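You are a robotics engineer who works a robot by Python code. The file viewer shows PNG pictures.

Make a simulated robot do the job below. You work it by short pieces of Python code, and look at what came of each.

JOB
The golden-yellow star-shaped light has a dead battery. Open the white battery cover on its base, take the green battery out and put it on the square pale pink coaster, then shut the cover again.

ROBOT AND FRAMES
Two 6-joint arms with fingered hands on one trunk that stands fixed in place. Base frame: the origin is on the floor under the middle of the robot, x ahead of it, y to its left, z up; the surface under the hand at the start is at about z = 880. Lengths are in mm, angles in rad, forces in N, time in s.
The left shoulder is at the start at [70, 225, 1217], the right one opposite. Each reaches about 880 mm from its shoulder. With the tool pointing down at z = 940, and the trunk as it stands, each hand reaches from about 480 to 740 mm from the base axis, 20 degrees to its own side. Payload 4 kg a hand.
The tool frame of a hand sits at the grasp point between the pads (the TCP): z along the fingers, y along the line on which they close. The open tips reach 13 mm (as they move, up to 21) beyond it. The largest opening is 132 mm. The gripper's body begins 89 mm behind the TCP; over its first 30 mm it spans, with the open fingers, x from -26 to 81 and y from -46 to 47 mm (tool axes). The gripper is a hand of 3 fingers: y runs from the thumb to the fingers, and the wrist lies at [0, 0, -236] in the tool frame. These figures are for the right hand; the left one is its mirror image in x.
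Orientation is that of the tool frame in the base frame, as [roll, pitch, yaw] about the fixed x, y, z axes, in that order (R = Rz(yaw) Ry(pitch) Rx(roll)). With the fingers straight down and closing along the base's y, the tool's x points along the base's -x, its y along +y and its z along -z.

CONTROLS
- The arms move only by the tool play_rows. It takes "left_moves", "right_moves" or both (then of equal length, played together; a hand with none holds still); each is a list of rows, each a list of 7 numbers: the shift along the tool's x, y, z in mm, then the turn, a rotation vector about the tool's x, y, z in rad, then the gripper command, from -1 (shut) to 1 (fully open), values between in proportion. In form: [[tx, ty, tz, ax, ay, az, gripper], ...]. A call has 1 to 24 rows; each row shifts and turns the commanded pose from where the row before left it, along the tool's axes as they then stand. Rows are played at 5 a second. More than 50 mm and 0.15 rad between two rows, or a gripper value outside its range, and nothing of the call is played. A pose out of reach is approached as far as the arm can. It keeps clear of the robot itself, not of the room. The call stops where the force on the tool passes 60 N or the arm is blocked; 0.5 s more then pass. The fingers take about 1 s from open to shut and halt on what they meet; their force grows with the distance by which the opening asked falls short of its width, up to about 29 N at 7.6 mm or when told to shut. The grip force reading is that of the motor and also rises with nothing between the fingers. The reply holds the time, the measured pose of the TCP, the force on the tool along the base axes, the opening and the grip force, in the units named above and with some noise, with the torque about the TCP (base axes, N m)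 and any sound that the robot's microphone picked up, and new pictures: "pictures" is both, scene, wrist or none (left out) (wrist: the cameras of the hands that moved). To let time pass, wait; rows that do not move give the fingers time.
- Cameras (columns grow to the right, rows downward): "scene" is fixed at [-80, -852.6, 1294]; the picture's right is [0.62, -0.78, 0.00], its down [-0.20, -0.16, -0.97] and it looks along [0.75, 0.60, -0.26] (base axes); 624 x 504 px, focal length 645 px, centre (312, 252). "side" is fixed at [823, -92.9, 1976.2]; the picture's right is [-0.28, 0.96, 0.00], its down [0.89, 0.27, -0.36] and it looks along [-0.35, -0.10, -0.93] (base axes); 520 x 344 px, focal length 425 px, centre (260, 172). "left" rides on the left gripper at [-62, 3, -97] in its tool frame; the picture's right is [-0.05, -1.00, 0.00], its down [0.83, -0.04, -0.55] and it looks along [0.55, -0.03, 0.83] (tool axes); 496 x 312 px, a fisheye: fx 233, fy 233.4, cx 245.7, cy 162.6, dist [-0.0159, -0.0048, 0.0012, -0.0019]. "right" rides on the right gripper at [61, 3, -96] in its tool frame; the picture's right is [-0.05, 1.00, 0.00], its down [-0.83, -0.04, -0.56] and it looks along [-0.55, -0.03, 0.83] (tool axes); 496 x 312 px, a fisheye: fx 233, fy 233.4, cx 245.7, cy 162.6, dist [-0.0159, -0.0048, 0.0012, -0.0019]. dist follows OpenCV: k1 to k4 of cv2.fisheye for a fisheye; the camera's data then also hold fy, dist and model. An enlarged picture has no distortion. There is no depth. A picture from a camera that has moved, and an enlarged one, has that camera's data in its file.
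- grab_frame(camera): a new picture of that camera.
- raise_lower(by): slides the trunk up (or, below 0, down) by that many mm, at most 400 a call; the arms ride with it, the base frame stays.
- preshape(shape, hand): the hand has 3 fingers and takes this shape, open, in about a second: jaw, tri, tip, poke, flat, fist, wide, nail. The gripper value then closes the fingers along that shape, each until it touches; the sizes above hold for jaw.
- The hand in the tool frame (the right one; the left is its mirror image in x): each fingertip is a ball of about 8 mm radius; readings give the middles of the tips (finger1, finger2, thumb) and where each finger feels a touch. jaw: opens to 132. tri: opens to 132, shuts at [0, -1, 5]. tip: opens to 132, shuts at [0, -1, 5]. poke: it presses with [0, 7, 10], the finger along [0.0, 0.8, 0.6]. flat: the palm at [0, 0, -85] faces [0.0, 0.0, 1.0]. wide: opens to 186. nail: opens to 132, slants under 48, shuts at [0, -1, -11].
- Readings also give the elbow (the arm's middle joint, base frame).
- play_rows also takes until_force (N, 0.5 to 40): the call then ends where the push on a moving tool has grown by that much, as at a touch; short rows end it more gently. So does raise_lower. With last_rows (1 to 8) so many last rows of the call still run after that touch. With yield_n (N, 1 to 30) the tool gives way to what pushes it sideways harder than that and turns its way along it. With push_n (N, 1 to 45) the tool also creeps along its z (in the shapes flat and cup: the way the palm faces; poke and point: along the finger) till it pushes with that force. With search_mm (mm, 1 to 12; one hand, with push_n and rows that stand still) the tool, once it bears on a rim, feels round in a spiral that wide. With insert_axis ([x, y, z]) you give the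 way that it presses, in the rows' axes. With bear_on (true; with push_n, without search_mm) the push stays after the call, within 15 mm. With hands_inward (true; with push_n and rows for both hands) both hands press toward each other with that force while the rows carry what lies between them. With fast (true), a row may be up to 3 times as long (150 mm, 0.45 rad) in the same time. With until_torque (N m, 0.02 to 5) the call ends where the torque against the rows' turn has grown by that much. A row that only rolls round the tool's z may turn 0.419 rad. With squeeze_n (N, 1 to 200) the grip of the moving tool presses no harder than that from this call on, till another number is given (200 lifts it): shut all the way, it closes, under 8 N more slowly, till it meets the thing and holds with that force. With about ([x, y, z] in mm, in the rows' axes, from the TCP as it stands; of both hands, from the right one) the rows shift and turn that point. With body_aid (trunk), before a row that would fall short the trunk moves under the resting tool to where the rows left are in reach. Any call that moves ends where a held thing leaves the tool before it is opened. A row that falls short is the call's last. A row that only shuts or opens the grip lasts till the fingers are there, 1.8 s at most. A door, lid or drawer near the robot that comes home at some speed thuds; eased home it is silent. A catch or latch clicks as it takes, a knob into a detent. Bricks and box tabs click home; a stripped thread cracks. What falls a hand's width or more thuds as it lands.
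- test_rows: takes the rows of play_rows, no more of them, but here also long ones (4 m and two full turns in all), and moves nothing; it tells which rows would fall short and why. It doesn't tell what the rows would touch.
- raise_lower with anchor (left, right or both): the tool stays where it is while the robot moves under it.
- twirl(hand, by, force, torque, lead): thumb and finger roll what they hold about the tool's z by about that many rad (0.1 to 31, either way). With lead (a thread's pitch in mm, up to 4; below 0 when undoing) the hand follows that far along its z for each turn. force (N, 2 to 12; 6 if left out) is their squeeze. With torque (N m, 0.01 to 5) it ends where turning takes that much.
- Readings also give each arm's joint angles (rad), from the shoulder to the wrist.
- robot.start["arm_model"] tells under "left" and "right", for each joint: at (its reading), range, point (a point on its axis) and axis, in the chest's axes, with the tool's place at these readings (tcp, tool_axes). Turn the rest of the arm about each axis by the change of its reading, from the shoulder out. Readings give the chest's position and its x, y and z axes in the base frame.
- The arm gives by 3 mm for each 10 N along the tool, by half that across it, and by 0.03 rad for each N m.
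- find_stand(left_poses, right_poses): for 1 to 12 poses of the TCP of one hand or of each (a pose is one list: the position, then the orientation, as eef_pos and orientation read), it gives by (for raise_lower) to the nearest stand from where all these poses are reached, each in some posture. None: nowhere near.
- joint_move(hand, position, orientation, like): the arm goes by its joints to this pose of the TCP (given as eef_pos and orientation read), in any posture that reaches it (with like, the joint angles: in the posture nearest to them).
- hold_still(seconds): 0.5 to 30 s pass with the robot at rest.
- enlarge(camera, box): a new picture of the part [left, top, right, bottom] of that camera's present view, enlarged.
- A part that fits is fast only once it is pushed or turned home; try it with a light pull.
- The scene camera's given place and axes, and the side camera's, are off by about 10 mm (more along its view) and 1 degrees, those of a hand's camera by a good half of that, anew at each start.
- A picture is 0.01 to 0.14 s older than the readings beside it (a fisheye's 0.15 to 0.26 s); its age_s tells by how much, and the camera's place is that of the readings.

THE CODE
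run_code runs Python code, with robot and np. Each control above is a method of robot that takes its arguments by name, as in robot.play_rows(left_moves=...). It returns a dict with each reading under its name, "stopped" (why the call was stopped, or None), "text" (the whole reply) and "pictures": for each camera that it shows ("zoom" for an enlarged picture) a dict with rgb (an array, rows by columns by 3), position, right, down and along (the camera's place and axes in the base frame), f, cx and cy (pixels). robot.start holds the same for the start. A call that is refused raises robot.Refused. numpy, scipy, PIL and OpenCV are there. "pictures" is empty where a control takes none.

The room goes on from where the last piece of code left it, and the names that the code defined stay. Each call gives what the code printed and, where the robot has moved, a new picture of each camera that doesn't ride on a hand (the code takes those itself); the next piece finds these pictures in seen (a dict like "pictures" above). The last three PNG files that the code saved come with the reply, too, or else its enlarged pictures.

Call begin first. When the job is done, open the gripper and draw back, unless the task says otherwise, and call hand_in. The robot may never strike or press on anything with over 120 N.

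Request:
begin()

```text
The code runs in /workdir/runs/start0.
clock: 0.0
left_eef_pos: [548.3, 225.0, 1206.0]
left_orientation: [-3.141, -0.002, 3.142]
left_wrist_force: [-0.6, 0.0, 0.5]
left_moment: [0.02, -0.06, -0.03]
left_width: 132.0
left_finger_force: 0.1
left_shape: jaw
left_fingertips: [[-12.0, 74.5, 5.0], [12.8, 73.3, 5.5], [-0.2, -75.5, 3.5]]
left_joint angles: [2.801, 0.0, 0.0, 1.51, 0.0, -1.272, 1.571]
left_elbow: [205.5, 224.9, 1511.1]
right_eef_pos: [547.2, -225.1, 1241.4]
right_orientation: [-3.14, -0.004, 3.141]
right_wrist_force: [-0.5, 0.3, -0.3]
right_moment: [0.01, -0.01, 0.04]
right_width: 131.8
right_finger_force: 0.0
right_shape: jaw
right_fingertips: [[12.0, 74.5, 4.8], [-12.3, 72.9, 4.7], [0.3, -75.4, 3.7]]
right_joint angles: [2.817, 0.0, 0.0, 1.419, 0.0, -1.382, -1.571]
right_elbow: [202.6, -224.5, 1514.1]
trunk travel left (down, up): [-750.0, 90.0]
chest position: [23.4, 0.6, 1217.2]
chest axes: [[0.9998, 0.0, -0.0191], [0.0, 1.0, 0.0], [0.0191, 0.0, 0.9998]]
at 0 s; pictures: scene, side
```

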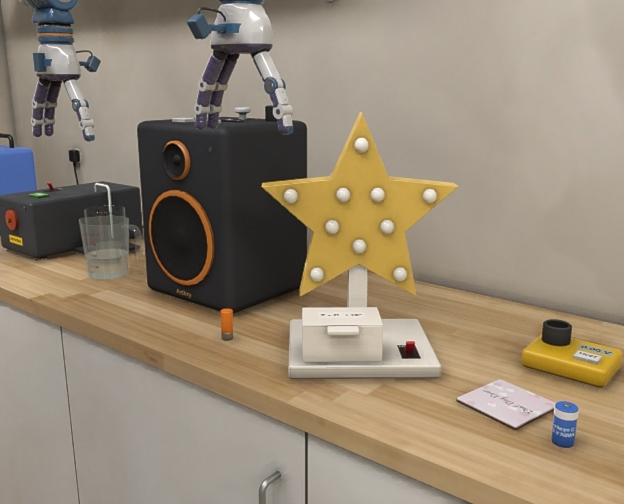

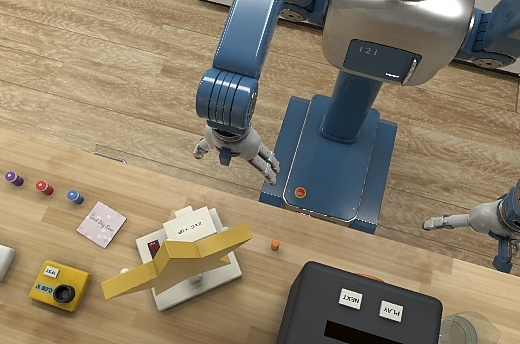

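```python
from PIL import Image
import cv2
def save(p,name,scale=1):
    im=Image.fromarray(np.asarray(p['rgb']).astype('uint8'))
    if scale!=1: im=im.resize((int(im.width*scale),int(im.height*scale)),Image.LANCZOS)
    im.save(name)
print(robot.start.keys())
print(robot.start['arm_model'])
z1=robot.enlarge(camera='scene',box=[270,280,460,400])
z2=robot.enlarge(camera='side',box=[120,190,260,320])
print(z1['text'])
r=robot.grab_frame(camera='right')
print({k:v for k,v in r['pictures']['right'].items() if k!='rgb'})
save(z1['pictures']['zoom'],'a.png');save(z2['pictures']['zoom'],'b.png');save(r['pictures']['right'],'c.png',2)
```

```text
dict_keys(['stopped', 'text', 'clock', 'left_eef_pos', 'left_orientation', 'left_wrist_force', 'left_moment', 'left_width', 'left_finger_force', 'left_shape', 'left_fingertips', 'left_joint angles', 'left_elbow', 'right_eef_pos', 'right_orientation', 'right_wrist_force', 'right_moment', 'right_width', 'right_finger_force', 'right_shape', 'right_fingertips', 'right_joint angles', 'right_elbow', 'trunk travel left (down, up)', 'chest position', 'chest axes', 'pictures', 'arm_model'])
{'left': {'at': [2.80073, 0.0, 0.0, 1.51058, 0.0, -1.27252, 1.5708], 'range': [[-1.15192, 2.96706], [-0.40143, 2.56563], [0.0, 0.0], [0.03491, 2.51327], [-2.86234, 2.86234], [-2.00713, 2.00713], [-3.00197, 3.00197]], 'point': [[46.7, 155.0, 1.3], [46.7, 225.0, 1.3], [77.3, 225.0, 93.2], [177.2, 225.0, 297.9], [283.0, 225.0, 300.6], [491.6, 225.0, 244.8], [493.6, 225.0, 189.9]], 'axis': [[0.0, -1.0, 0.0], [-0.9487, 0.0, 0.3162], [0.0, 0.0, 0.0], [0.0, 1.0, 0.0], [-0.966, 0.0, 0.2584], [0.0, -1.0, 0.0], [-0.0368, 0.0, 0.9993]], 'slides': [False, False, False, False, False, False, False], 'tcp': [500.3, 225.0, 8.6], 'tool_axes': [[-0.9993, 0.0, -0.0368], [0.0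, 1.0, 0.0], [0.0368, 0.0, -0.9993]]}, 'right': {'at': [2.81609, -0.00017, 0.0, 1.41843, 0.0, -1.38213, -1.57062], 'range': [[-1.15192, 2.96706], [-0.40143, 2.56563], [0.0, 0.0], [0.03491, 2.51327], [-2.86234, 2.86234], [-2.00713, 2.00713], [-3.00197, 3.00197]], 'point': [[46.7, -155.0, 1.3], [46.7, -225.0, 1.3], [75.9, -225.0, 93.6], [172.6, -225.0, 299.8], [277.6, -225.0, 313.9], [490.9, -224.9, 280.8], [492.8, -225.0, 225.8]], 'axis': [[0.0, -1.0, 0.0], [0.9534, 0.0, -0.3016], [0.0, 0.0, 0.0], [-0.0001, 1.0, -0.0002], [0.9882, 0.0, -0.1535], [0.0001, -1.0, 0.0002], [0.0345, -0.0002, -0.9994]], 'slides': [False, False, False, False, False, False, False], 'tcp': [499.1, -225.0, 44.6], 'tool_axes': [[-0.9994, 0.0, -0.0345], [0.0, 1.0, -0.0002], [0.0345, -0.0002, -0.9994]]}}
3.28 times; it has an f, cx and cy of its own
{'position': array([ 487.9, -222.3, 1337.1]), 'right': array([5.260e-02, 9.986e-01, 6.000e-04]), 'down': array([ 0.8325, -0.0441,  0.5523]), 'along': array([ 0.5516, -0.0286, -0.8337]), 'f': 233.0, 'cx': 245.7, 'cy': 162.6, 'fy': 233.4, 'dist': array([-0.0159, -0.0048,  0.0012, -0.0019]), 'model': 'fisheye', 'age_s': 0.173}
at 0 s; pictures: a.png, b.png, c.png
```

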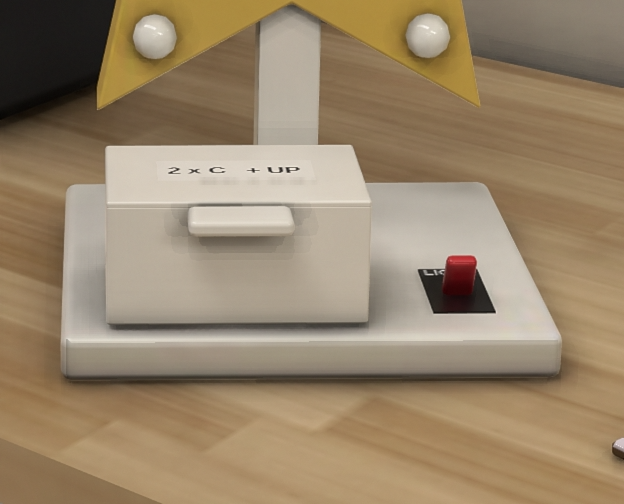

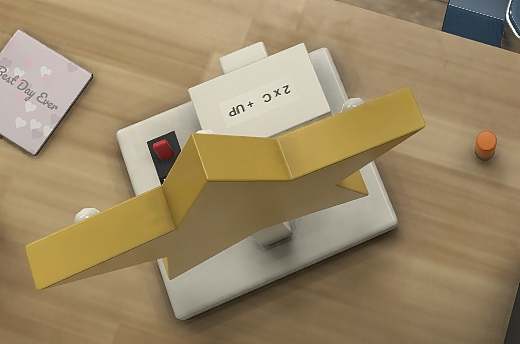

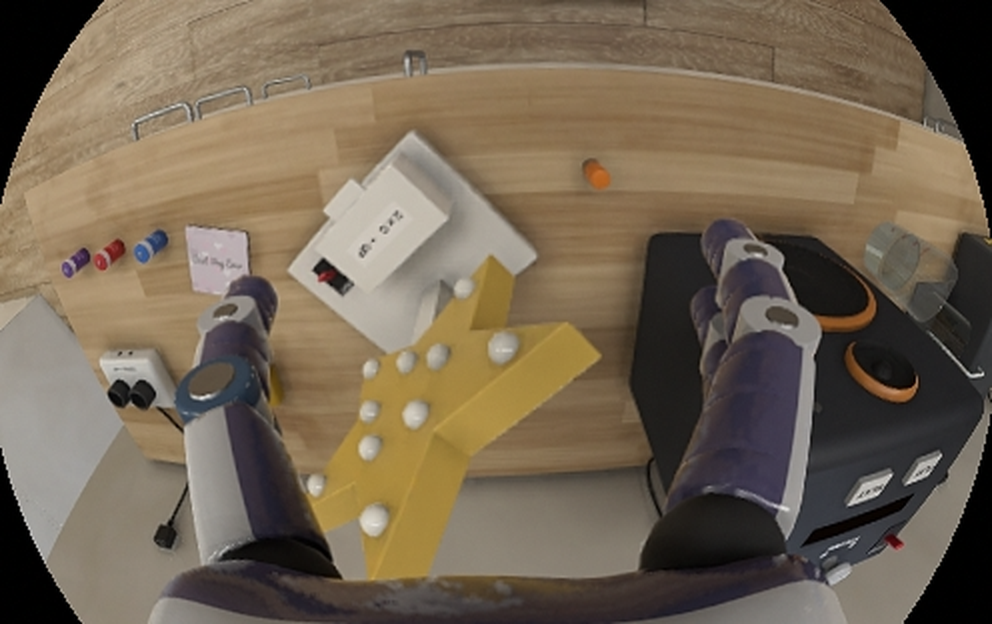

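```python
from scipy.spatial.transform import Rotation as Rot
np.set_printoptions(precision=2,suppress=True,linewidth=150)
def ray(p,u,v):
    if p.get('model')=='fisheye':
        K=np.array([[p['f'],0,p['cx']],[0,p['fy'],p['cy']],[0,0,1.]])
        xd=(u-p['cx'])/p['f']; yd=(v-p['cy'])/p['fy']; td=np.hypot(xd,yd); k=p['dist']; t=td
        for i in range(20):
            t=td/(1+k[0]*t**2+k[1]*t**4+k[2]*t**6+k[3]*t**8)
        d=np.array([np.sin(t)*xd/max(td,1e-9),np.sin(t)*yd/max(td,1e-9),np.cos(t)])
    else:
        d=np.array([(u-p['cx'])/p['f'],(v-p['cy'])/p.get('fy',p['f']),1.])
    D=d[0]*np.array(p['right'])+d[1]*np.array(p['down'])+d[2]*np.array(p['along'])
    return np.array(p['position'],float),D/np.linalg.norm(D)
def proj(p,X):
    d=np.array(X,float)-np.array(p['position'])
    c=np.array([d@np.array(p['right']),d@np.array(p['down']),d@np.array(p['along'])])
    if p.get('model')=='fisheye':
        rr=np.hypot(c[0],c[1]); t=np.arctan2(rr,c[2]); k=p['dist']
        td=t*(1+k[0]*t**2+k[1]*t**4+k[2]*t**6+k[3]*t**8)
        return np.array([p['cx']+p['f']*td*c[0]/rr,p['cy']+p['fy']*td*c[1]/rr])
    return np.array([p['cx']+p['f']*c[0]/c[2],p['cy']+p.get('fy',p['f'])*c[1]/c[2]])
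def tri(*obs):
    A=np.zeros((3,3));b=np.zeros(3);rs=[]
    for p,u,v in obs:
        o,d=ray(p,u,v);M=np.eye(3)-np.outer(d,d);A+=M;b+=M@o;rs.append((o,d))
    X=np.linalg.solve(A,b)
    return X,np.array([np.linalg.norm(np.cross(X-o,d)) for o,d in rs])
def onz(p,u,v,z):
    o,d=ray(p,u,v);return o+d*(z-o[2])/d[2]
Z1=z1['pictures']['zoom'];Z2=z2['pictures']['zoom'];R0=r['pictures']['right']
S0=robot.start['pictures']['scene'];D0=robot.start['pictures']['side']
print('lid FL',tri((Z1,107,205),(Z2,304,43)))
print('lid FR',tri((Z1,371,203),(Z2,189,89)))
print('lid BL',tri((Z1,106,146),(Z2,331,112),(R0,449/2,218/2)))
print('tab L',tri((Z1,190,222),(Z2,263,42)))
print('tab R',tri((Z1,293,221),(Z2,220,58)))
print('base FR',tri((Z1,561,341),(Z2,117,132),(R0,289/2,270/2)))
print('base FL',tri((Z1,62,341),(Z2,326,48),(R0,413/2,131/2)))
print('base BL',tri((Z1,67,185),(Z2,398,226),(R0,537/2,257/2)))
print('star top',tri((S0,360,112),(Z2,200,155)))
print('star L',tri((S0,262,185),(Z2,412,88),(R0,569/2,323/2)))
print('star R',tri((S0,458,185),(Z2,25,245)))
print('star lowL',tri((Z1,98,108),(R0,492/2,256/2)))
print('switch',tri((Z1,461,258),(Z2,163,148)))
print('coaster',tri((S0,505,402),(D0,101,224),(R0,218/2,260/2)))
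print('orange top',tri((S0,227,311),(Z2,486,139),(R0,600/2,178/2)))
print('blue top',tri((S0,566,406),(D0,72,195)))
```

```text
lid FL (array([ 573.4 , -308.37,  961.12]), array([3.22, 3.22]))
lid FR (array([ 645.17, -395.92,  961.18]), array([3.22, 3.22]))
lid BL (array([ 626.83, -264.11,  961.75]), array([3.14, 3.62, 2.46]))
tab L (array([ 582.93, -345.93,  959.65]), array([3.12, 3.12]))
tab R (array([ 609.34, -379.58,  960.1 ]), array([3.68, 3.68]))
base FR (array([ 693.62, -463.75,  897.89]), array([4.06, 1.78, 2.94]))
base FL (array([ 556.3 , -298.21,  901.04]), array([2.25, 2.61, 0.68]))
base BL (array([ 698.47, -180.84,  900.2 ]), array([2.66, 5.28, 5.67]))
star top (array([ 734.96, -288.21, 1248.38]), array([3.25, 3.25]))
star L (array([ 625.57, -184.88, 1138.19]), array([5.86, 6.8 , 5.82]))
star R (array([ 818.3 , -414.63, 1139.98]), array([2.75, 2.75]))
star lowL (array([ 662.86, -231.6 ,  964.36]), array([1.34, 1.34]))
switch (array([ 698.46, -410.52,  922.08]), array([3.44, 3.44]))
coaster (array([ 677.67, -569.34,  884.15]), array([2.24, 2.73, 4.42]))
orange top (array([ 604.34, -124.38,  930.38]), array([2.9 , 6.13, 5.18]))
blue top (array([ 634.26, -657.92,  928.1 ]), array([1.07, 1.07]))
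at 0 s; pictures: none, as the robot has not moved
```

```python
st={'last':robot.start}
def upd(r):
    if 'right_eef_pos' in r: st['last']=r
    return r
def pose(h='right'):
    r=st['last'];return np.array(r[h+'_eef_pos'],float),Rot.from_euler('xyz',r[h+'_orientation']).as_matrix()
def mkrows(P0,R0_,wps,g,step=30,astep=0.12):
    rows=[];P=P0.copy();Rm=R0_.copy()
    for P1,R1 in wps:
        P1=np.array(P1,float)
        rv=Rot.from_matrix(Rm.T@R1).as_rotvec()
        n=int(max(1,np.ceil(np.linalg.norm(P1-P)/step),np.ceil(np.linalg.norm(rv)/astep)))
        dP=(P1-P)/n
        for i in range(n):
            rows.append([float(x) for x in list(Rm.T@dP)+list(rv/n)+[g]])
            Rm=Rm@Rot.from_rotvec(rv/n).as_matrix();P=P+dP
    return rows
def show(r,h='right'):
    print('stopped',r.get('stopped'),'| t',r.get('clock'),'pos',np.array(r[h+'_eef_pos']),'L',toL(r[h+'_eef_pos']),'ori',np.round(r[h+'_orientation'],3),'F',r[h+'_wrist_force'],'M',r[h+'_moment'],'w',r[h+'_width'],'ff',r[h+'_finger_force'])
    for k in r:
        if 'sound' in k or 'touch' in k or 'heard' in k: print('   ',k,r[k])
def go(wps,g,h='right',step=30,astep=0.12,test=False,**kw):
    P,Rm=pose(h);rows=mkrows(P,Rm,wps,g,step,astep)
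    if test:
        print(robot.test_rows(**{h+'_moves':rows[:24]})['text']);return
    for i in range(0,len(rows),24):
        r=upd(robot.play_rows(**{h+'_moves':rows[i:i+24]},**kw));show(r,h)
        if r['stopped']: break
    return r
ang=np.arctan2(0.634,0.773)
V=np.array([np.cos(ang),np.sin(ang),0]);U=np.array([np.sin(ang),-np.cos(ang),0]);Zv=np.array([0,0,1.])
O=np.array([609.3,-352.1,0])
def L(u,v,z): return O+u*U+v*V+z*Zv
def toL(X):
    d=np.array(X)-O;return np.array([d@U,d@V,d[2]])
def Rtilt(t=0):
    # tool down, camera on the front side; t>0 leans the fingers toward +V
    z=-Zv*np.cos(t)+V*np.sin(t);y=-U;x=np.cross(y,z);return np.stack([x,y,z],1)
print(Rtilt(0))
go([(L(0,-30,1200),Rtilt(0)),(L(0,-20,1060),Rtilt(0))],1,test=True)
for t in [0,0.3,0.6,0.9]:
    e=Rot.from_matrix(Rtilt(t)).as_euler('xyz')
    print(t,robot.find_stand(right_poses=[list(L(0,-10,960))+list(e),list(L(0,70,1045))+list(e)])['text'])
```

```text
[[-0.77 -0.63  0.  ]
 [-0.63  0.77  0.  ]
 [-0.   -0.   -1.  ]]
every row is in reach
right fingertips at the last pose, as now bent (base frame): [[536.0, -315.0, 1055.0], [555.0, -300.0, 1055.0], [640.0, -422.0, 1056.0]]
0 by: 0.0
0.3 by: 0.0
0.6 by: -100.0
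0.9 by: 0.0
at 0 s; pictures: scene, side
```

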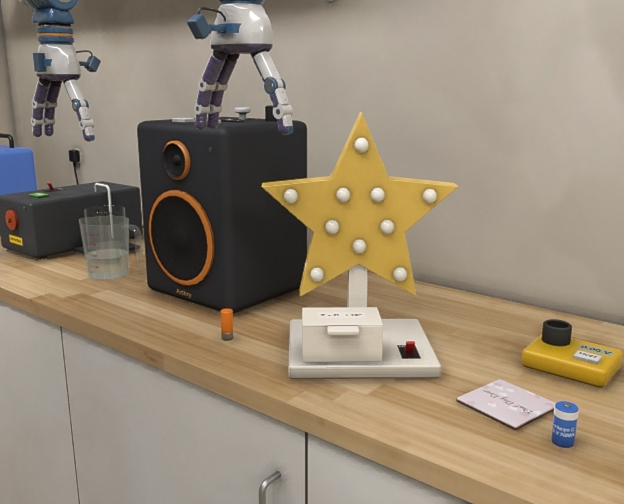

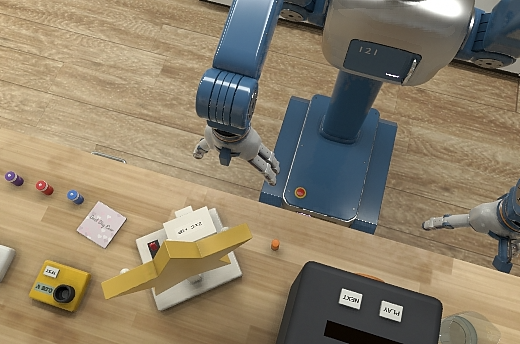

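```python
r=go([(L(0,-30,1200),Rtilt(0)),(L(0,-30,1040),Rtilt(0))],1)
R1=robot.grab_frame(camera='right')['pictures']['right'];save(R1,'a.png',2)
print(r['text'])
```

```text
stopped None | t 3.6 pos [ 586.6 -370.1 1041.2] L [  -0.48  -28.97 1041.2 ] ori [ 3.14  0.   -2.45] F [-0.2, -0.2, 0.1] M [0.06, -0.01, 0.04] w 131.8 ff 0.0
clock: 3.6
left_eef_pos: [546.2, 225.7, 1204.9]
left_orientation: [-3.141, -0.003, 3.142]
left_wrist_force: [0.4, 0.3, -0.2]
left_moment: [-0.01, -0.05, 0.02]
left_width: 132.0
left_finger_force: 0.0
left_shape: jaw
left_fingertips: [[-12.0, 74.5, 5.0], [12.8, 73.3, 5.5], [-0.2, -75.5, 3.5]]
left_joint angles: [2.8, 0.0, 0.0, 1.511, 0.0, -1.272, 1.571]
left_elbow: [205.5, 224.9, 1511.1]
right_eef_pos: [586.6, -370.1, 1041.2]
right_orientation: [3.139, 0.002, -2.452]
right_wrist_force: [-0.2, -0.2, 0.1]
right_moment: [0.06, -0.01, 0.04]
right_width: 131.8
right_finger_force: 0.0
right_shape: jaw
right_fingertips: [[12.0, 74.5, 4.8], [-12.3, 72.9, 4.7], [0.3, -75.4, 3.7]]
right_joint angles: [2.475, 0.386, 0.0, 1.459, -0.353, -0.99, -2.314]
right_elbow: [277.9, -347.8, 1433.8]
right joints allow a turn about the tool's z of: [5.236, -0.524]
trunk travel left (down, up): [-750.0, 90.0]
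chest position: [23.6, -0.7, 1217.5]
chest axes: [[0.9998, 0.0, -0.0189], [0.0, 1.0, 0.0], [0.0189, 0.0, 0.9998]]
at 4 s; pictures: scene, side, a.png
```

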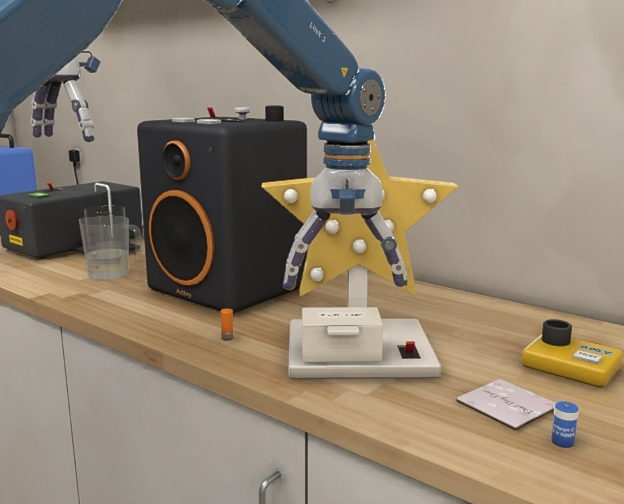

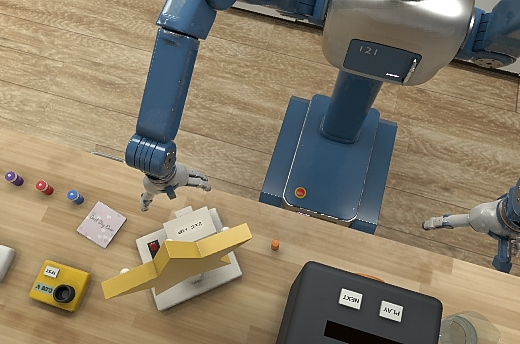

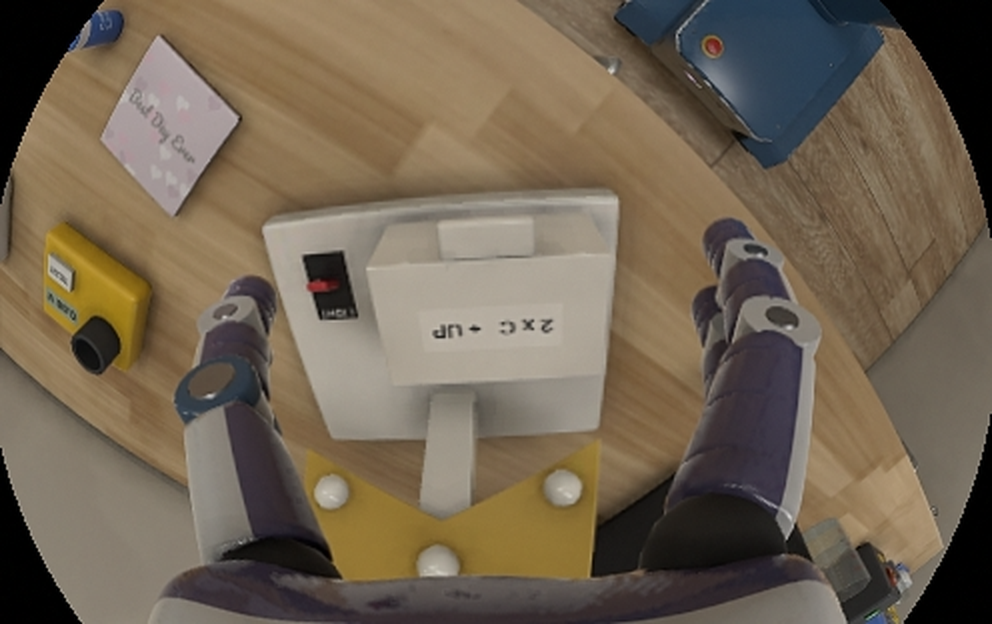

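```python
A1=robot.enlarge(camera='right',box=[165,90,325,210])['pictures']['zoom'];save(A1,'a.png',2)
r=go([(L(0,-90,1000),Rtilt(0.5))],1)
R2=robot.grab_frame(camera='right')['pictures']['right'];save(R2,'b.png',2)
c=proj(R2,L(0,10,950));print(c)
A2=robot.enlarge(camera='right',box=[int(c[0]-80),int(c[1]-60),int(c[0]+80),int(c[1]+60)])['pictures']['zoom'];save(A2,'c.png',2)
print(A1['rgb'].shape,A2['rgb'].shape)
```

```text
stopped None | t 6.1 pos [ 537.7 -410.8  998. ] L [ -0.02 -92.59 998.  ] ori [ 3.13  0.49 -2.45] F [0.4, -1.0, 0.5] M [0.0, -0.06, 0.02] w 131.8 ff 0.0
[248.33 163.9 ]
(496, 496, 3) (496, 496, 3)
at 6 s; pictures: scene, side, a.png, b.png, c.png
```

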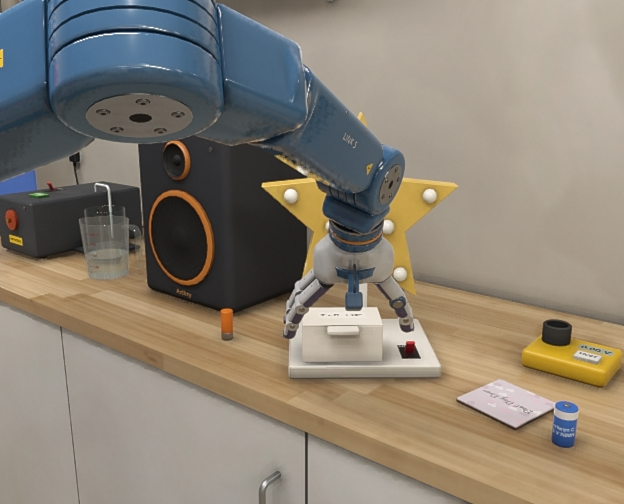

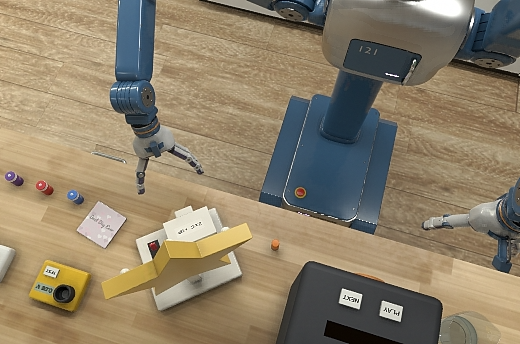

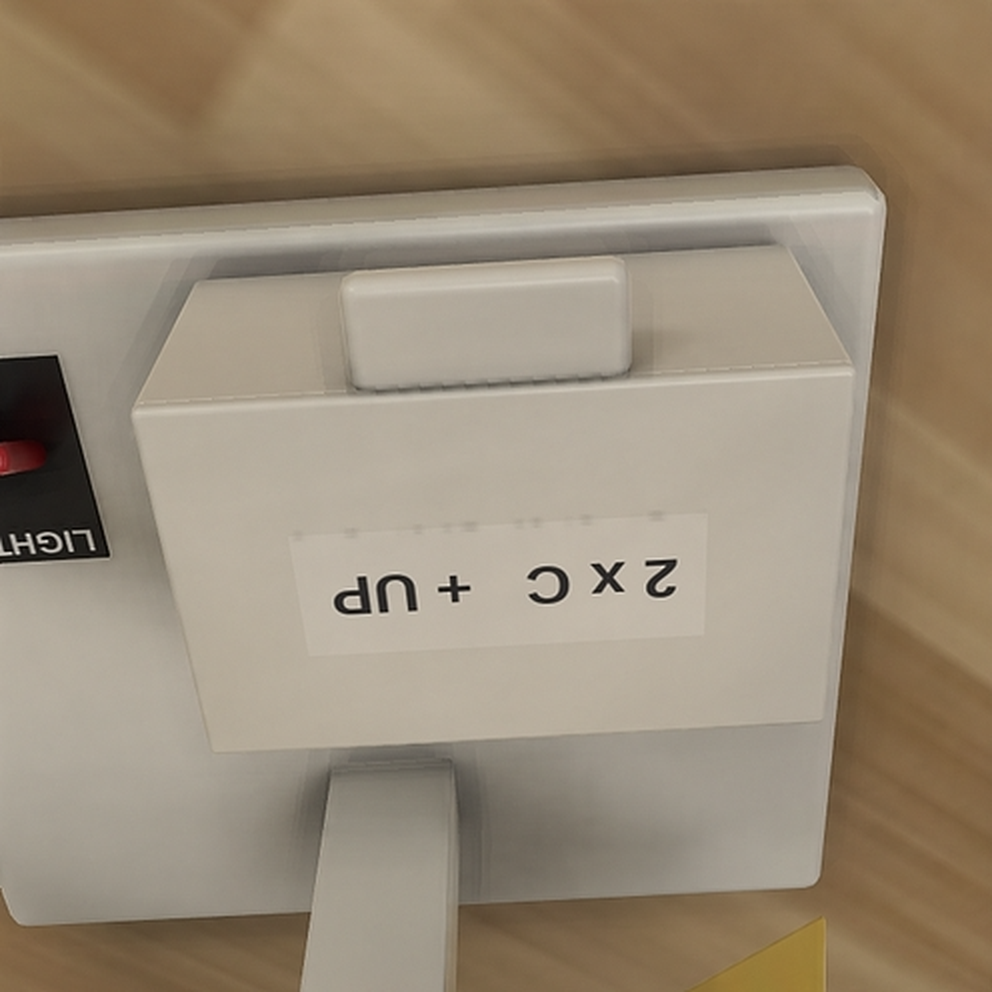

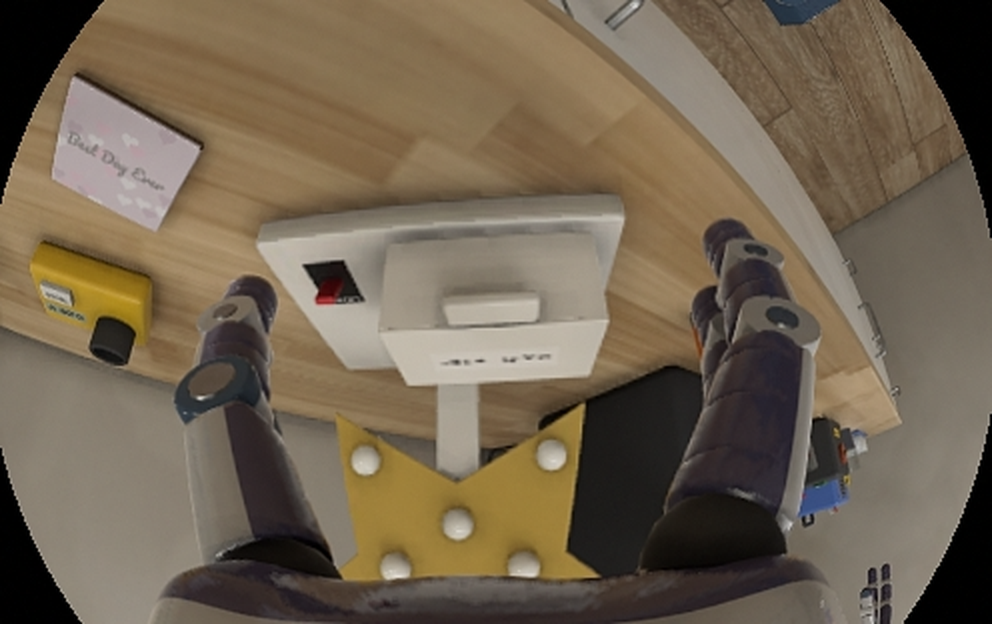

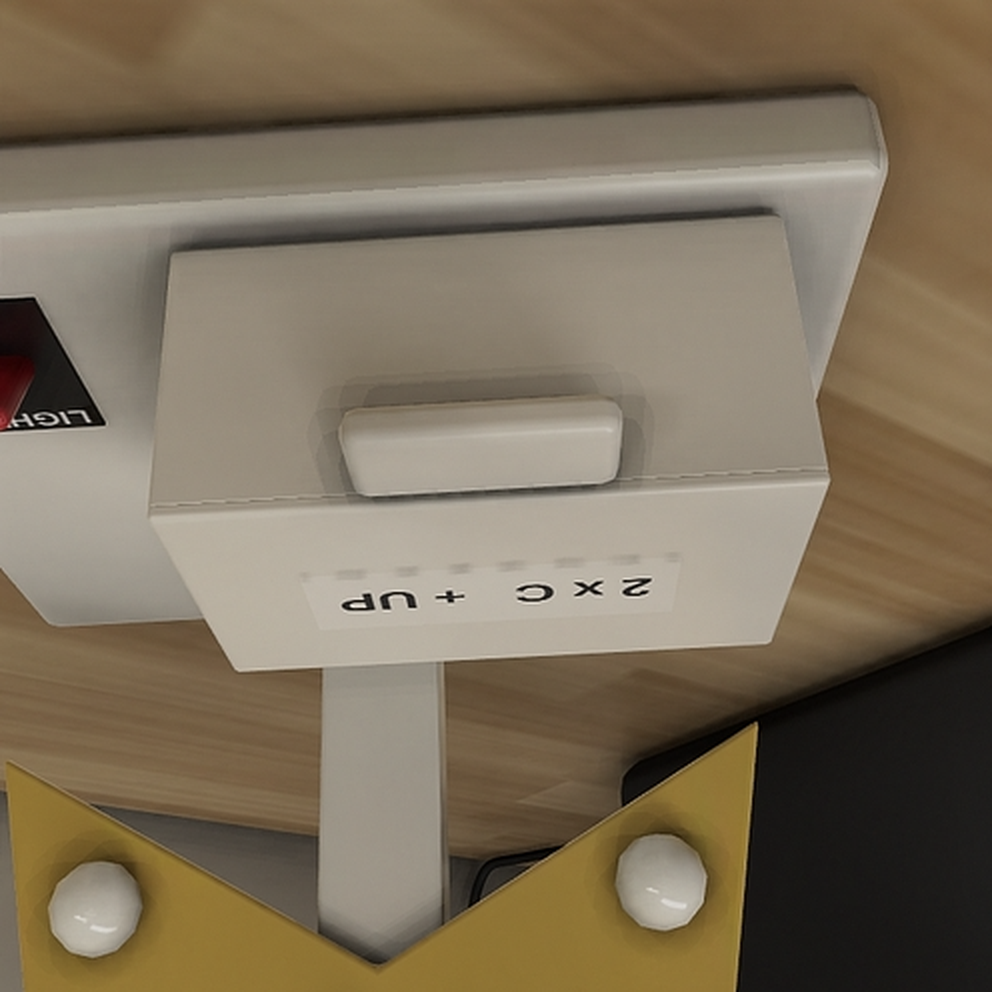

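```python
pts={'lidFR':((132,414),(150,520)),'lidFL':((853,374),(830,480)),'lidBR':((214,752),(238,672)),'lidBL':((822,719),(771,643)),
'boxFRbot':((197,283),(172,255)),'boxFLbot':((785,246),(781,215)),'tabFR':((346,296),(343,445)),'tabFL':((626,282),(620,428)),'tabBR':((357,388),(357,494)),'tabBL':((630,373),(617,481)),
'starlowL':((824,916),(757,722)),'labelA':((291,538),(307,580)),'plus':((454,588),(451,597)),'LIGHTcorner':((109,556),(105,426))}
res={}
for k,(a,b) in pts.items():
    X,e=tri((A1,a[0]/2,a[1]/2),(A2,b[0]/2,b[1]/2));res[k]=X;print(k,toL(X),e)
print('coaster')
for a,b in [((160,36),(75,75)),((241,116),(203,147)),((174,216),(158,230)),((100,138),(52,184))]:
    X,e=tri((R1,a[0]/2,a[1]/2),(R2,b[0]/2,b[1]/2));print(X,e,onz(R1,a[0]/2,a[1]/2,884))
for a,b in [((331,492),(365,460)),((562,488),(551,454)),((437,566),(458,523))]:
    X,e=tri((R1,a[0]/2,a[1]/2),(R2,b[0]/2,b[1]/2));print('bulb',toL(X),e)
print(st['last']['text'])
```

```text
lidFR [ 53.95  -4.37 958.18] [0.1 0.1]
lidFL [-52.26  -4.98 956.88] [0.02 0.02]
lidBR [ 52.73  60.66 959.34] [0.33 0.33]
lidBL [-52.71  59.05 958.71] [0.19 0.19]
boxFRbot [ 54.28  -4.24 906.09] [0.35 0.35]
boxFLbot [-51.61  -5.53 904.97] [0.06 0.06]
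tabFR [ 21.18 -19.99 955.29] [0.53 0.53]
tabFL [-19.16 -19.79 954.49] [0.07 0.07]
tabBR [ 20.93  -5.92 956.05] [0.4 0.4]
tabBL [-19.47  -6.37 956.11] [0.28 0.28]
starlowL [-57.14 108.39 958.79] [0.38 0.38]
labelA [ 32.8   17.29 959.82] [0.19 0.19]
plus [  8.54  28.29 959.3 ] [0.16 0.16]
LIGHTcorner [ 82.9   53.83 904.84] [0.33 0.33]
coaster
[ 621.19 -591.4   884.74] [0.41 0.41] [ 621.34 -591.43  884.  ]
[ 638.18 -506.78  888.77] [0. 0.] [ 640.16 -508.71  884.  ]
[ 723.61 -527.14  887.98] [0.02 0.02] [ 726.64 -529.09  884.  ]
[ 698.08 -605.07  896.9 ] [0.16 0.16] [ 706.78 -615.57  884.  ]
bulb [ 92.06 107.28 994.14] [0.25 0.25]
bulb [-31.17 105.89 993.33] [0.35 0.35]
bulb [  30.17  107.95 1035.87] [0.11 0.11]
clock: 6.1
left_eef_pos: [546.3, 225.3, 1204.9]
left_orientation: [-3.141, -0.003, 3.142]
left_wrist_force: [0.3, -1.1, -0.2]
left_moment: [-0.02, -0.02, 0.0]
left_width: 132.0
left_finger_force: 0.0
left_shape: jaw
left_fingertips: [[-12.0, 74.5, 5.0], [12.8, 73.3, 5.5], [-0.2, -75.5, 3.5]]
left_joint angles: [2.798, 0.0, 0.0, 1.511, 0.0, -1.272, 1.571]
left_elbow: [205.5, 224.9, 1511.1]
right_eef_pos: [537.7, -410.8, 998.0]
right_orientation: [3.134, 0.494, -2.451]
right_wrist_force: [0.4, -1.0, 0.5]
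right_moment: [0.0, -0.06, 0.02]
right_width: 131.8
right_finger_force: 0.0
right_shape: jaw
right_fingertips: [[12.0, 74.5, 4.8], [-12.3, 72.9, 4.7], [0.3, -75.4, 3.7]]
right_joint angles: [2.857, 1.203, 0.0, 1.81, -0.974, -0.766, -2.199]
right_elbow: [130.5, -527.1, 1319.3]
right joints allow a turn about the tool's z of: [5.236, -0.524]
trunk travel left (down, up): [-750.0, 90.0]
chest position: [23.7, -1.1, 1217.4]
chest axes: [[0.9998, -0.0001, -0.0189], [0.0001, 1.0, 0.0003], [0.0189, -0.0003, 0.9998]]
at 6 s; pictures: none, as the robot has not moved
```

```python
r=go([(L(0,-60,1010),Rtilt(0.3))],1)
r=upd(robot.preshape(shape='tip',hand='right'));print(r['right_fingertips'],r['right_width'])
def grip(g,n=1,h='right',**kw):
    r=upd(robot.play_rows(**{h+'_moves':[[0,0,0,0,0,0,g]]*n},**kw));show(r,h);print('   tips',r[h+'_fingertips']);return r
grip(-0.4,2)
R3=robot.grab_frame(camera='right')['pictures']['right'];save(R3,'a.png',2)
c=proj(S0,pose()[0])
save(robot.enlarge(camera='scene',box=[270,220,430,380])['pictures']['zoom'],'b.png',1.5)
r=grip(-0.1,2)
R4=robot.grab_frame(camera='right')['pictures']['right'];save(R4,'c.png',2)
```

```text
stopped None | t 7.7 pos [ 563.5 -388.3 1010. ] L [  -1.05  -58.37 1010.  ] ori [-3.14  0.3  -2.46] F [-0.1, -0.1, 0.6] M [-0.02, -0.03, 0.0] w 131.8 ff 0.1
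[[12.0, 74.5, 4.8], [-12.3, 72.9, 4.7], [0.3, -75.4, 3.7]] 131.8
stopped None | t 11.6 pos [ 561.7 -389.4 1010.2] L [  -1.35  -60.46 1010.2 ] ori [-3.14  0.3  -2.46] F [-0.2, 0.2, 0.2] M [0.02, 0.02, 0.02] w 38.6 ff 0.2
   tips [[12.0, 27.5, 5.0], [-12.4, 27.5, 5.4], [-0.1, -29.1, 3.0]]
stopped None | t 12.6 pos [ 561.7 -389.4 1010.2] L [  -1.35  -60.46 1010.2 ] ori [-3.14  0.3  -2.46] F [0.1, -0.1, -0.3] M [-0.02, 0.0, 0.0] w 58.5 ff 0.0
   tips [[11.9, 37.3, 4.7], [-12.0, 37.6, 5.3], [-0.3, -39.7, 4.0]]
at 13 s; pictures: scene, side, a.png, b.png, c.png
```

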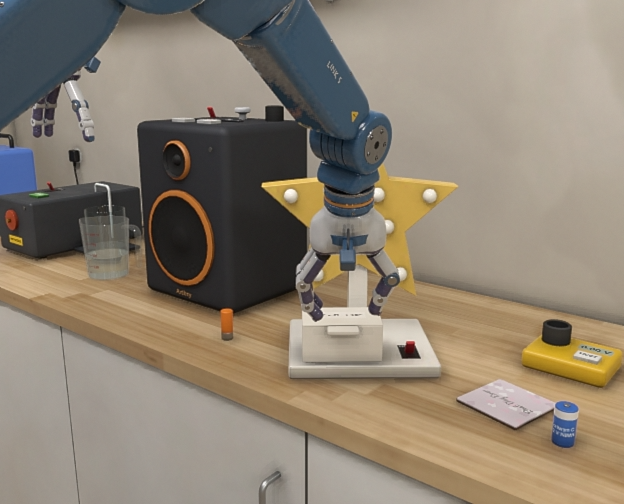

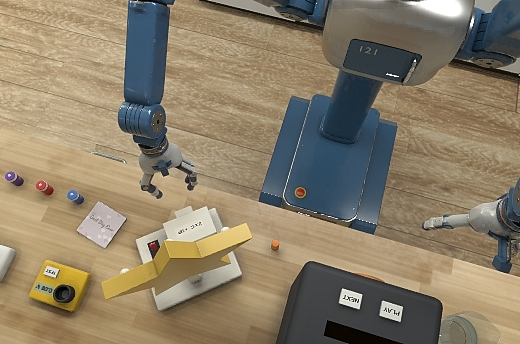

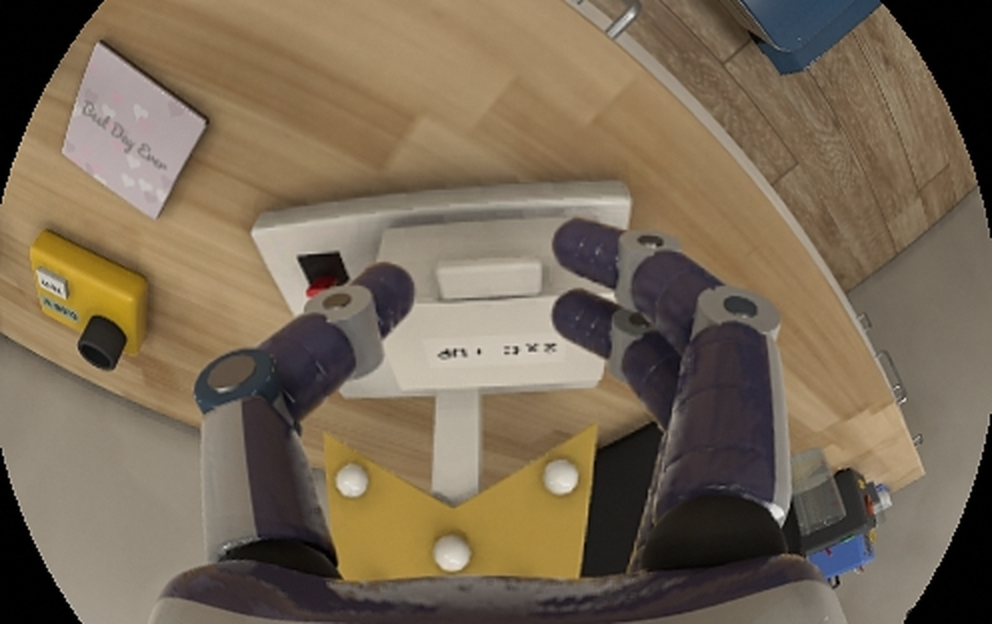

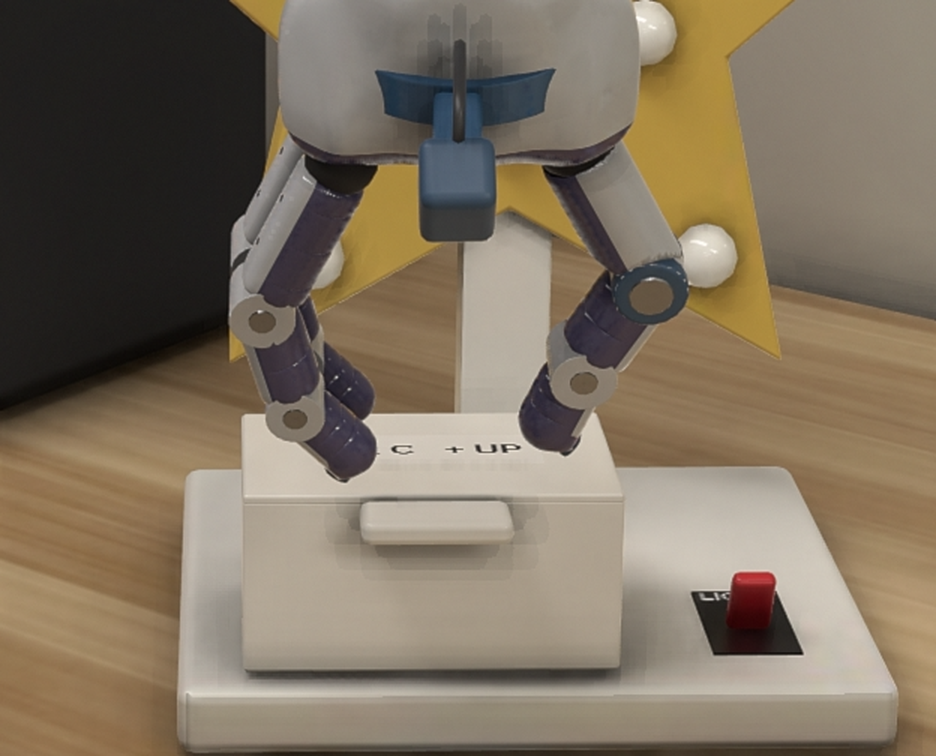

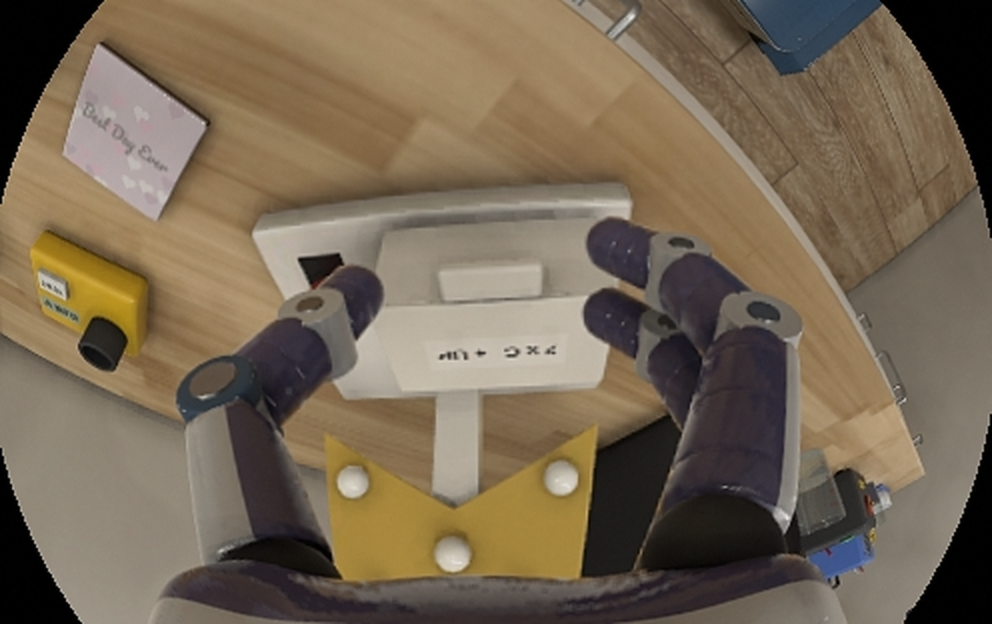

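```python
def Rside(t=0):
    # tool y toward +V, camera on the -U side; t>0 leans the fingers toward +V
    z=-Zv*np.cos(t)+V*np.sin(t);x=-U;y=np.cross(z,x);return np.stack([x,y,z],1)
r=upd(robot.preshape(shape='poke',hand='right'));print(r['right_fingertips'],r['right_width'])
go([(L(0,-70,1010),Rside(0.3))],1,test=True)
go([(L(0,-70,1010),Rside(0.65)),(L(0,-15,938),Rside(0.65)),(L(0,70,1030),Rside(0.65))],1,test=True,step=200,astep=0.5)
go([(L(0,-70,1010),Rside(0.9)),(L(0,-15,938),Rside(0.9)),(L(0,70,1030),Rside(0.9))],1,test=True,step=200,astep=0.5)
R4=robot.grab_frame(camera='right')['pictures']['right'];save(R4,'c.png',2)
save(robot.enlarge(camera='scene',box=[270,220,430,380])['pictures']['zoom'],'b.png',1.5)
```

```text
[[12.4, 16.0, -17.8], [-12.3, 15.0, -18.1], [-0.5, 25.5, -13.4]] 0.1
every row is in reach
right fingertips at the last pose, as now bent (base frame): [[556.0, -381.0, 1032.0], [571.0, -400.0, 1032.0], [572.0, -383.0, 1031.0]]
every row is in reach
right fingertips at the last pose, as now bent (base frame): [[658.0, -297.0, 1054.0], [673.0, -316.0, 1054.0], [674.0, -300.0, 1057.0]]
every row is in reach
right fingertips at the last pose, as now bent (base frame): [[654.0, -301.0, 1054.0], [668.0, -320.0, 1053.0], [668.0, -304.0, 1059.0]]
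at 14 s; pictures: scene, side, c.png, b.png
```

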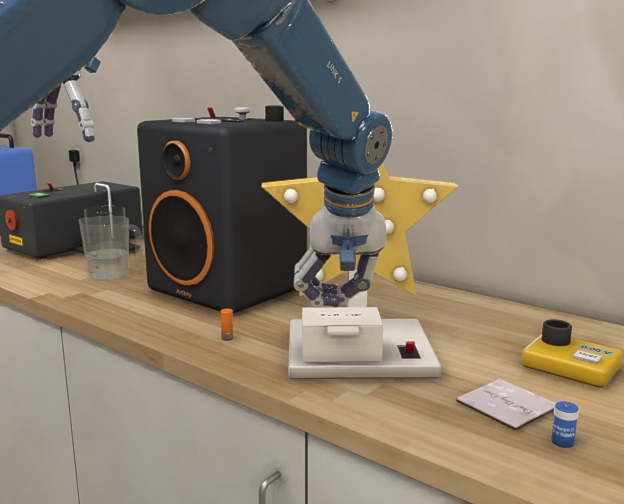

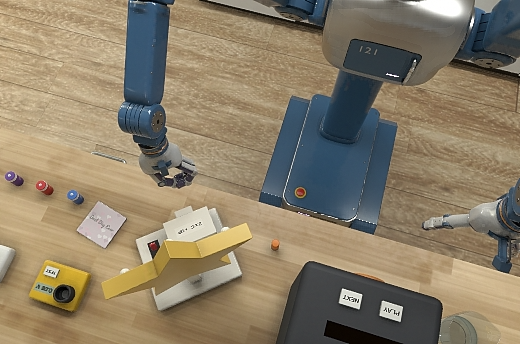

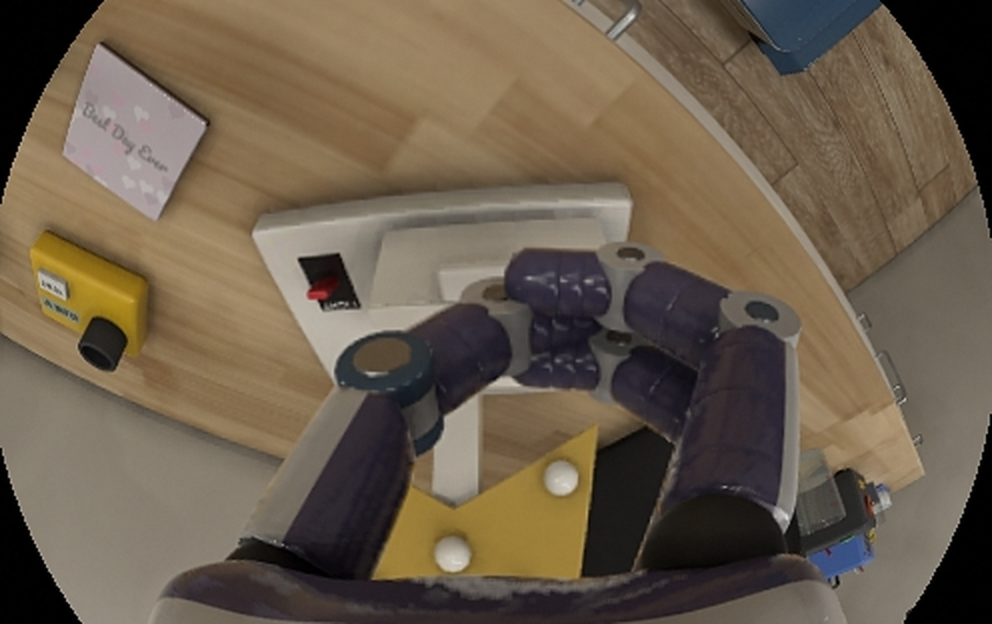

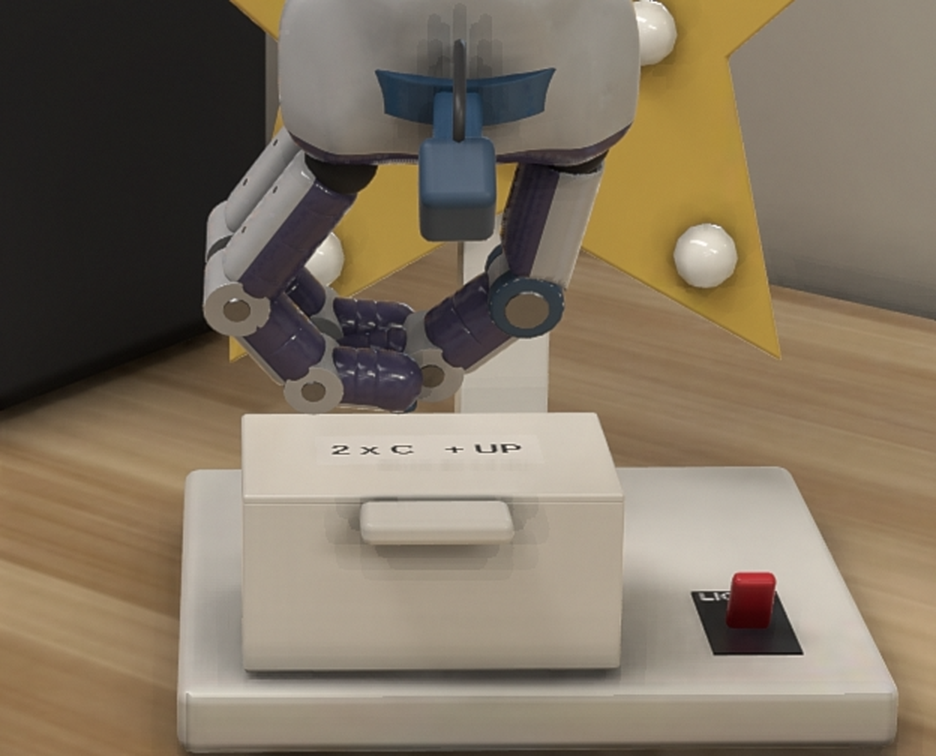

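```python
print(r['text'])
r=grip(1,3)
R4=robot.grab_frame(camera='right')['pictures']['right'];save(R4,'c.png',2)
save(robot.enlarge(camera='scene',box=[270,220,430,380])['pictures']['zoom'],'b.png',1.5)
```

```text
clock: 14.2
left_eef_pos: [547.8, 225.1, 1203.3]
left_orientation: [-3.141, -0.003, 3.142]
left_wrist_force: [0.2, -1.1, 0.3]
left_moment: [-0.01, 0.0, -0.01]
left_width: 132.0
left_finger_force: 0.1
left_shape: jaw
left_fingertips: [[-12.0, 74.5, 5.0], [12.8, 73.3, 5.5], [-0.2, -75.5, 3.5]]
left_joint angles: [2.8, 0.0, 0.0, 1.511, 0.0, -1.271, 1.571]
left_elbow: [205.5, 224.9, 1511.1]
right_eef_pos: [561.7, -389.5, 1010.3]
right_orientation: [-3.136, 0.305, -2.461]
right_wrist_force: [-1.4, 0.1, 0.8]
right_moment: [0.0, -0.01, -0.02]
right_width: 0.1
right_finger_force: 0.1
right_shape: poke
right_fingertips: [[12.4, 16.0, -17.8], [-12.3, 15.0, -18.1], [-0.5, 25.5, -13.4]]
right_joint angles: [2.642, 0.75, 0.0, 1.723, -0.581, -0.693, -2.286]
right_elbow: [208.9, -444.6, 1412.0]
trunk travel left (down, up): [-750.0, 90.0]
chest position: [24.4, -0.4, 1216.2]
chest axes: [[0.9998, -0.0001, -0.0191], [0.0001, 1.0, 0.0], [0.0191, 0.0, 0.9998]]
stopped None | t 15.0 pos [ 561.7 -389.5 1010.2] L [  -1.27  -60.52 1010.2 ] ori [-3.14  0.3  -2.46] F [0.5, -1.1, 0.0] M [0.03, 0.0, 0.0] w 0.1 ff 0.0
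   tips [[11.9, 15.4, -19.7], [-12.6, 16.3, -19.3], [0.0, 27.2, -16.2]]
at 15 s; pictures: scene, side, c.png, b.png
```

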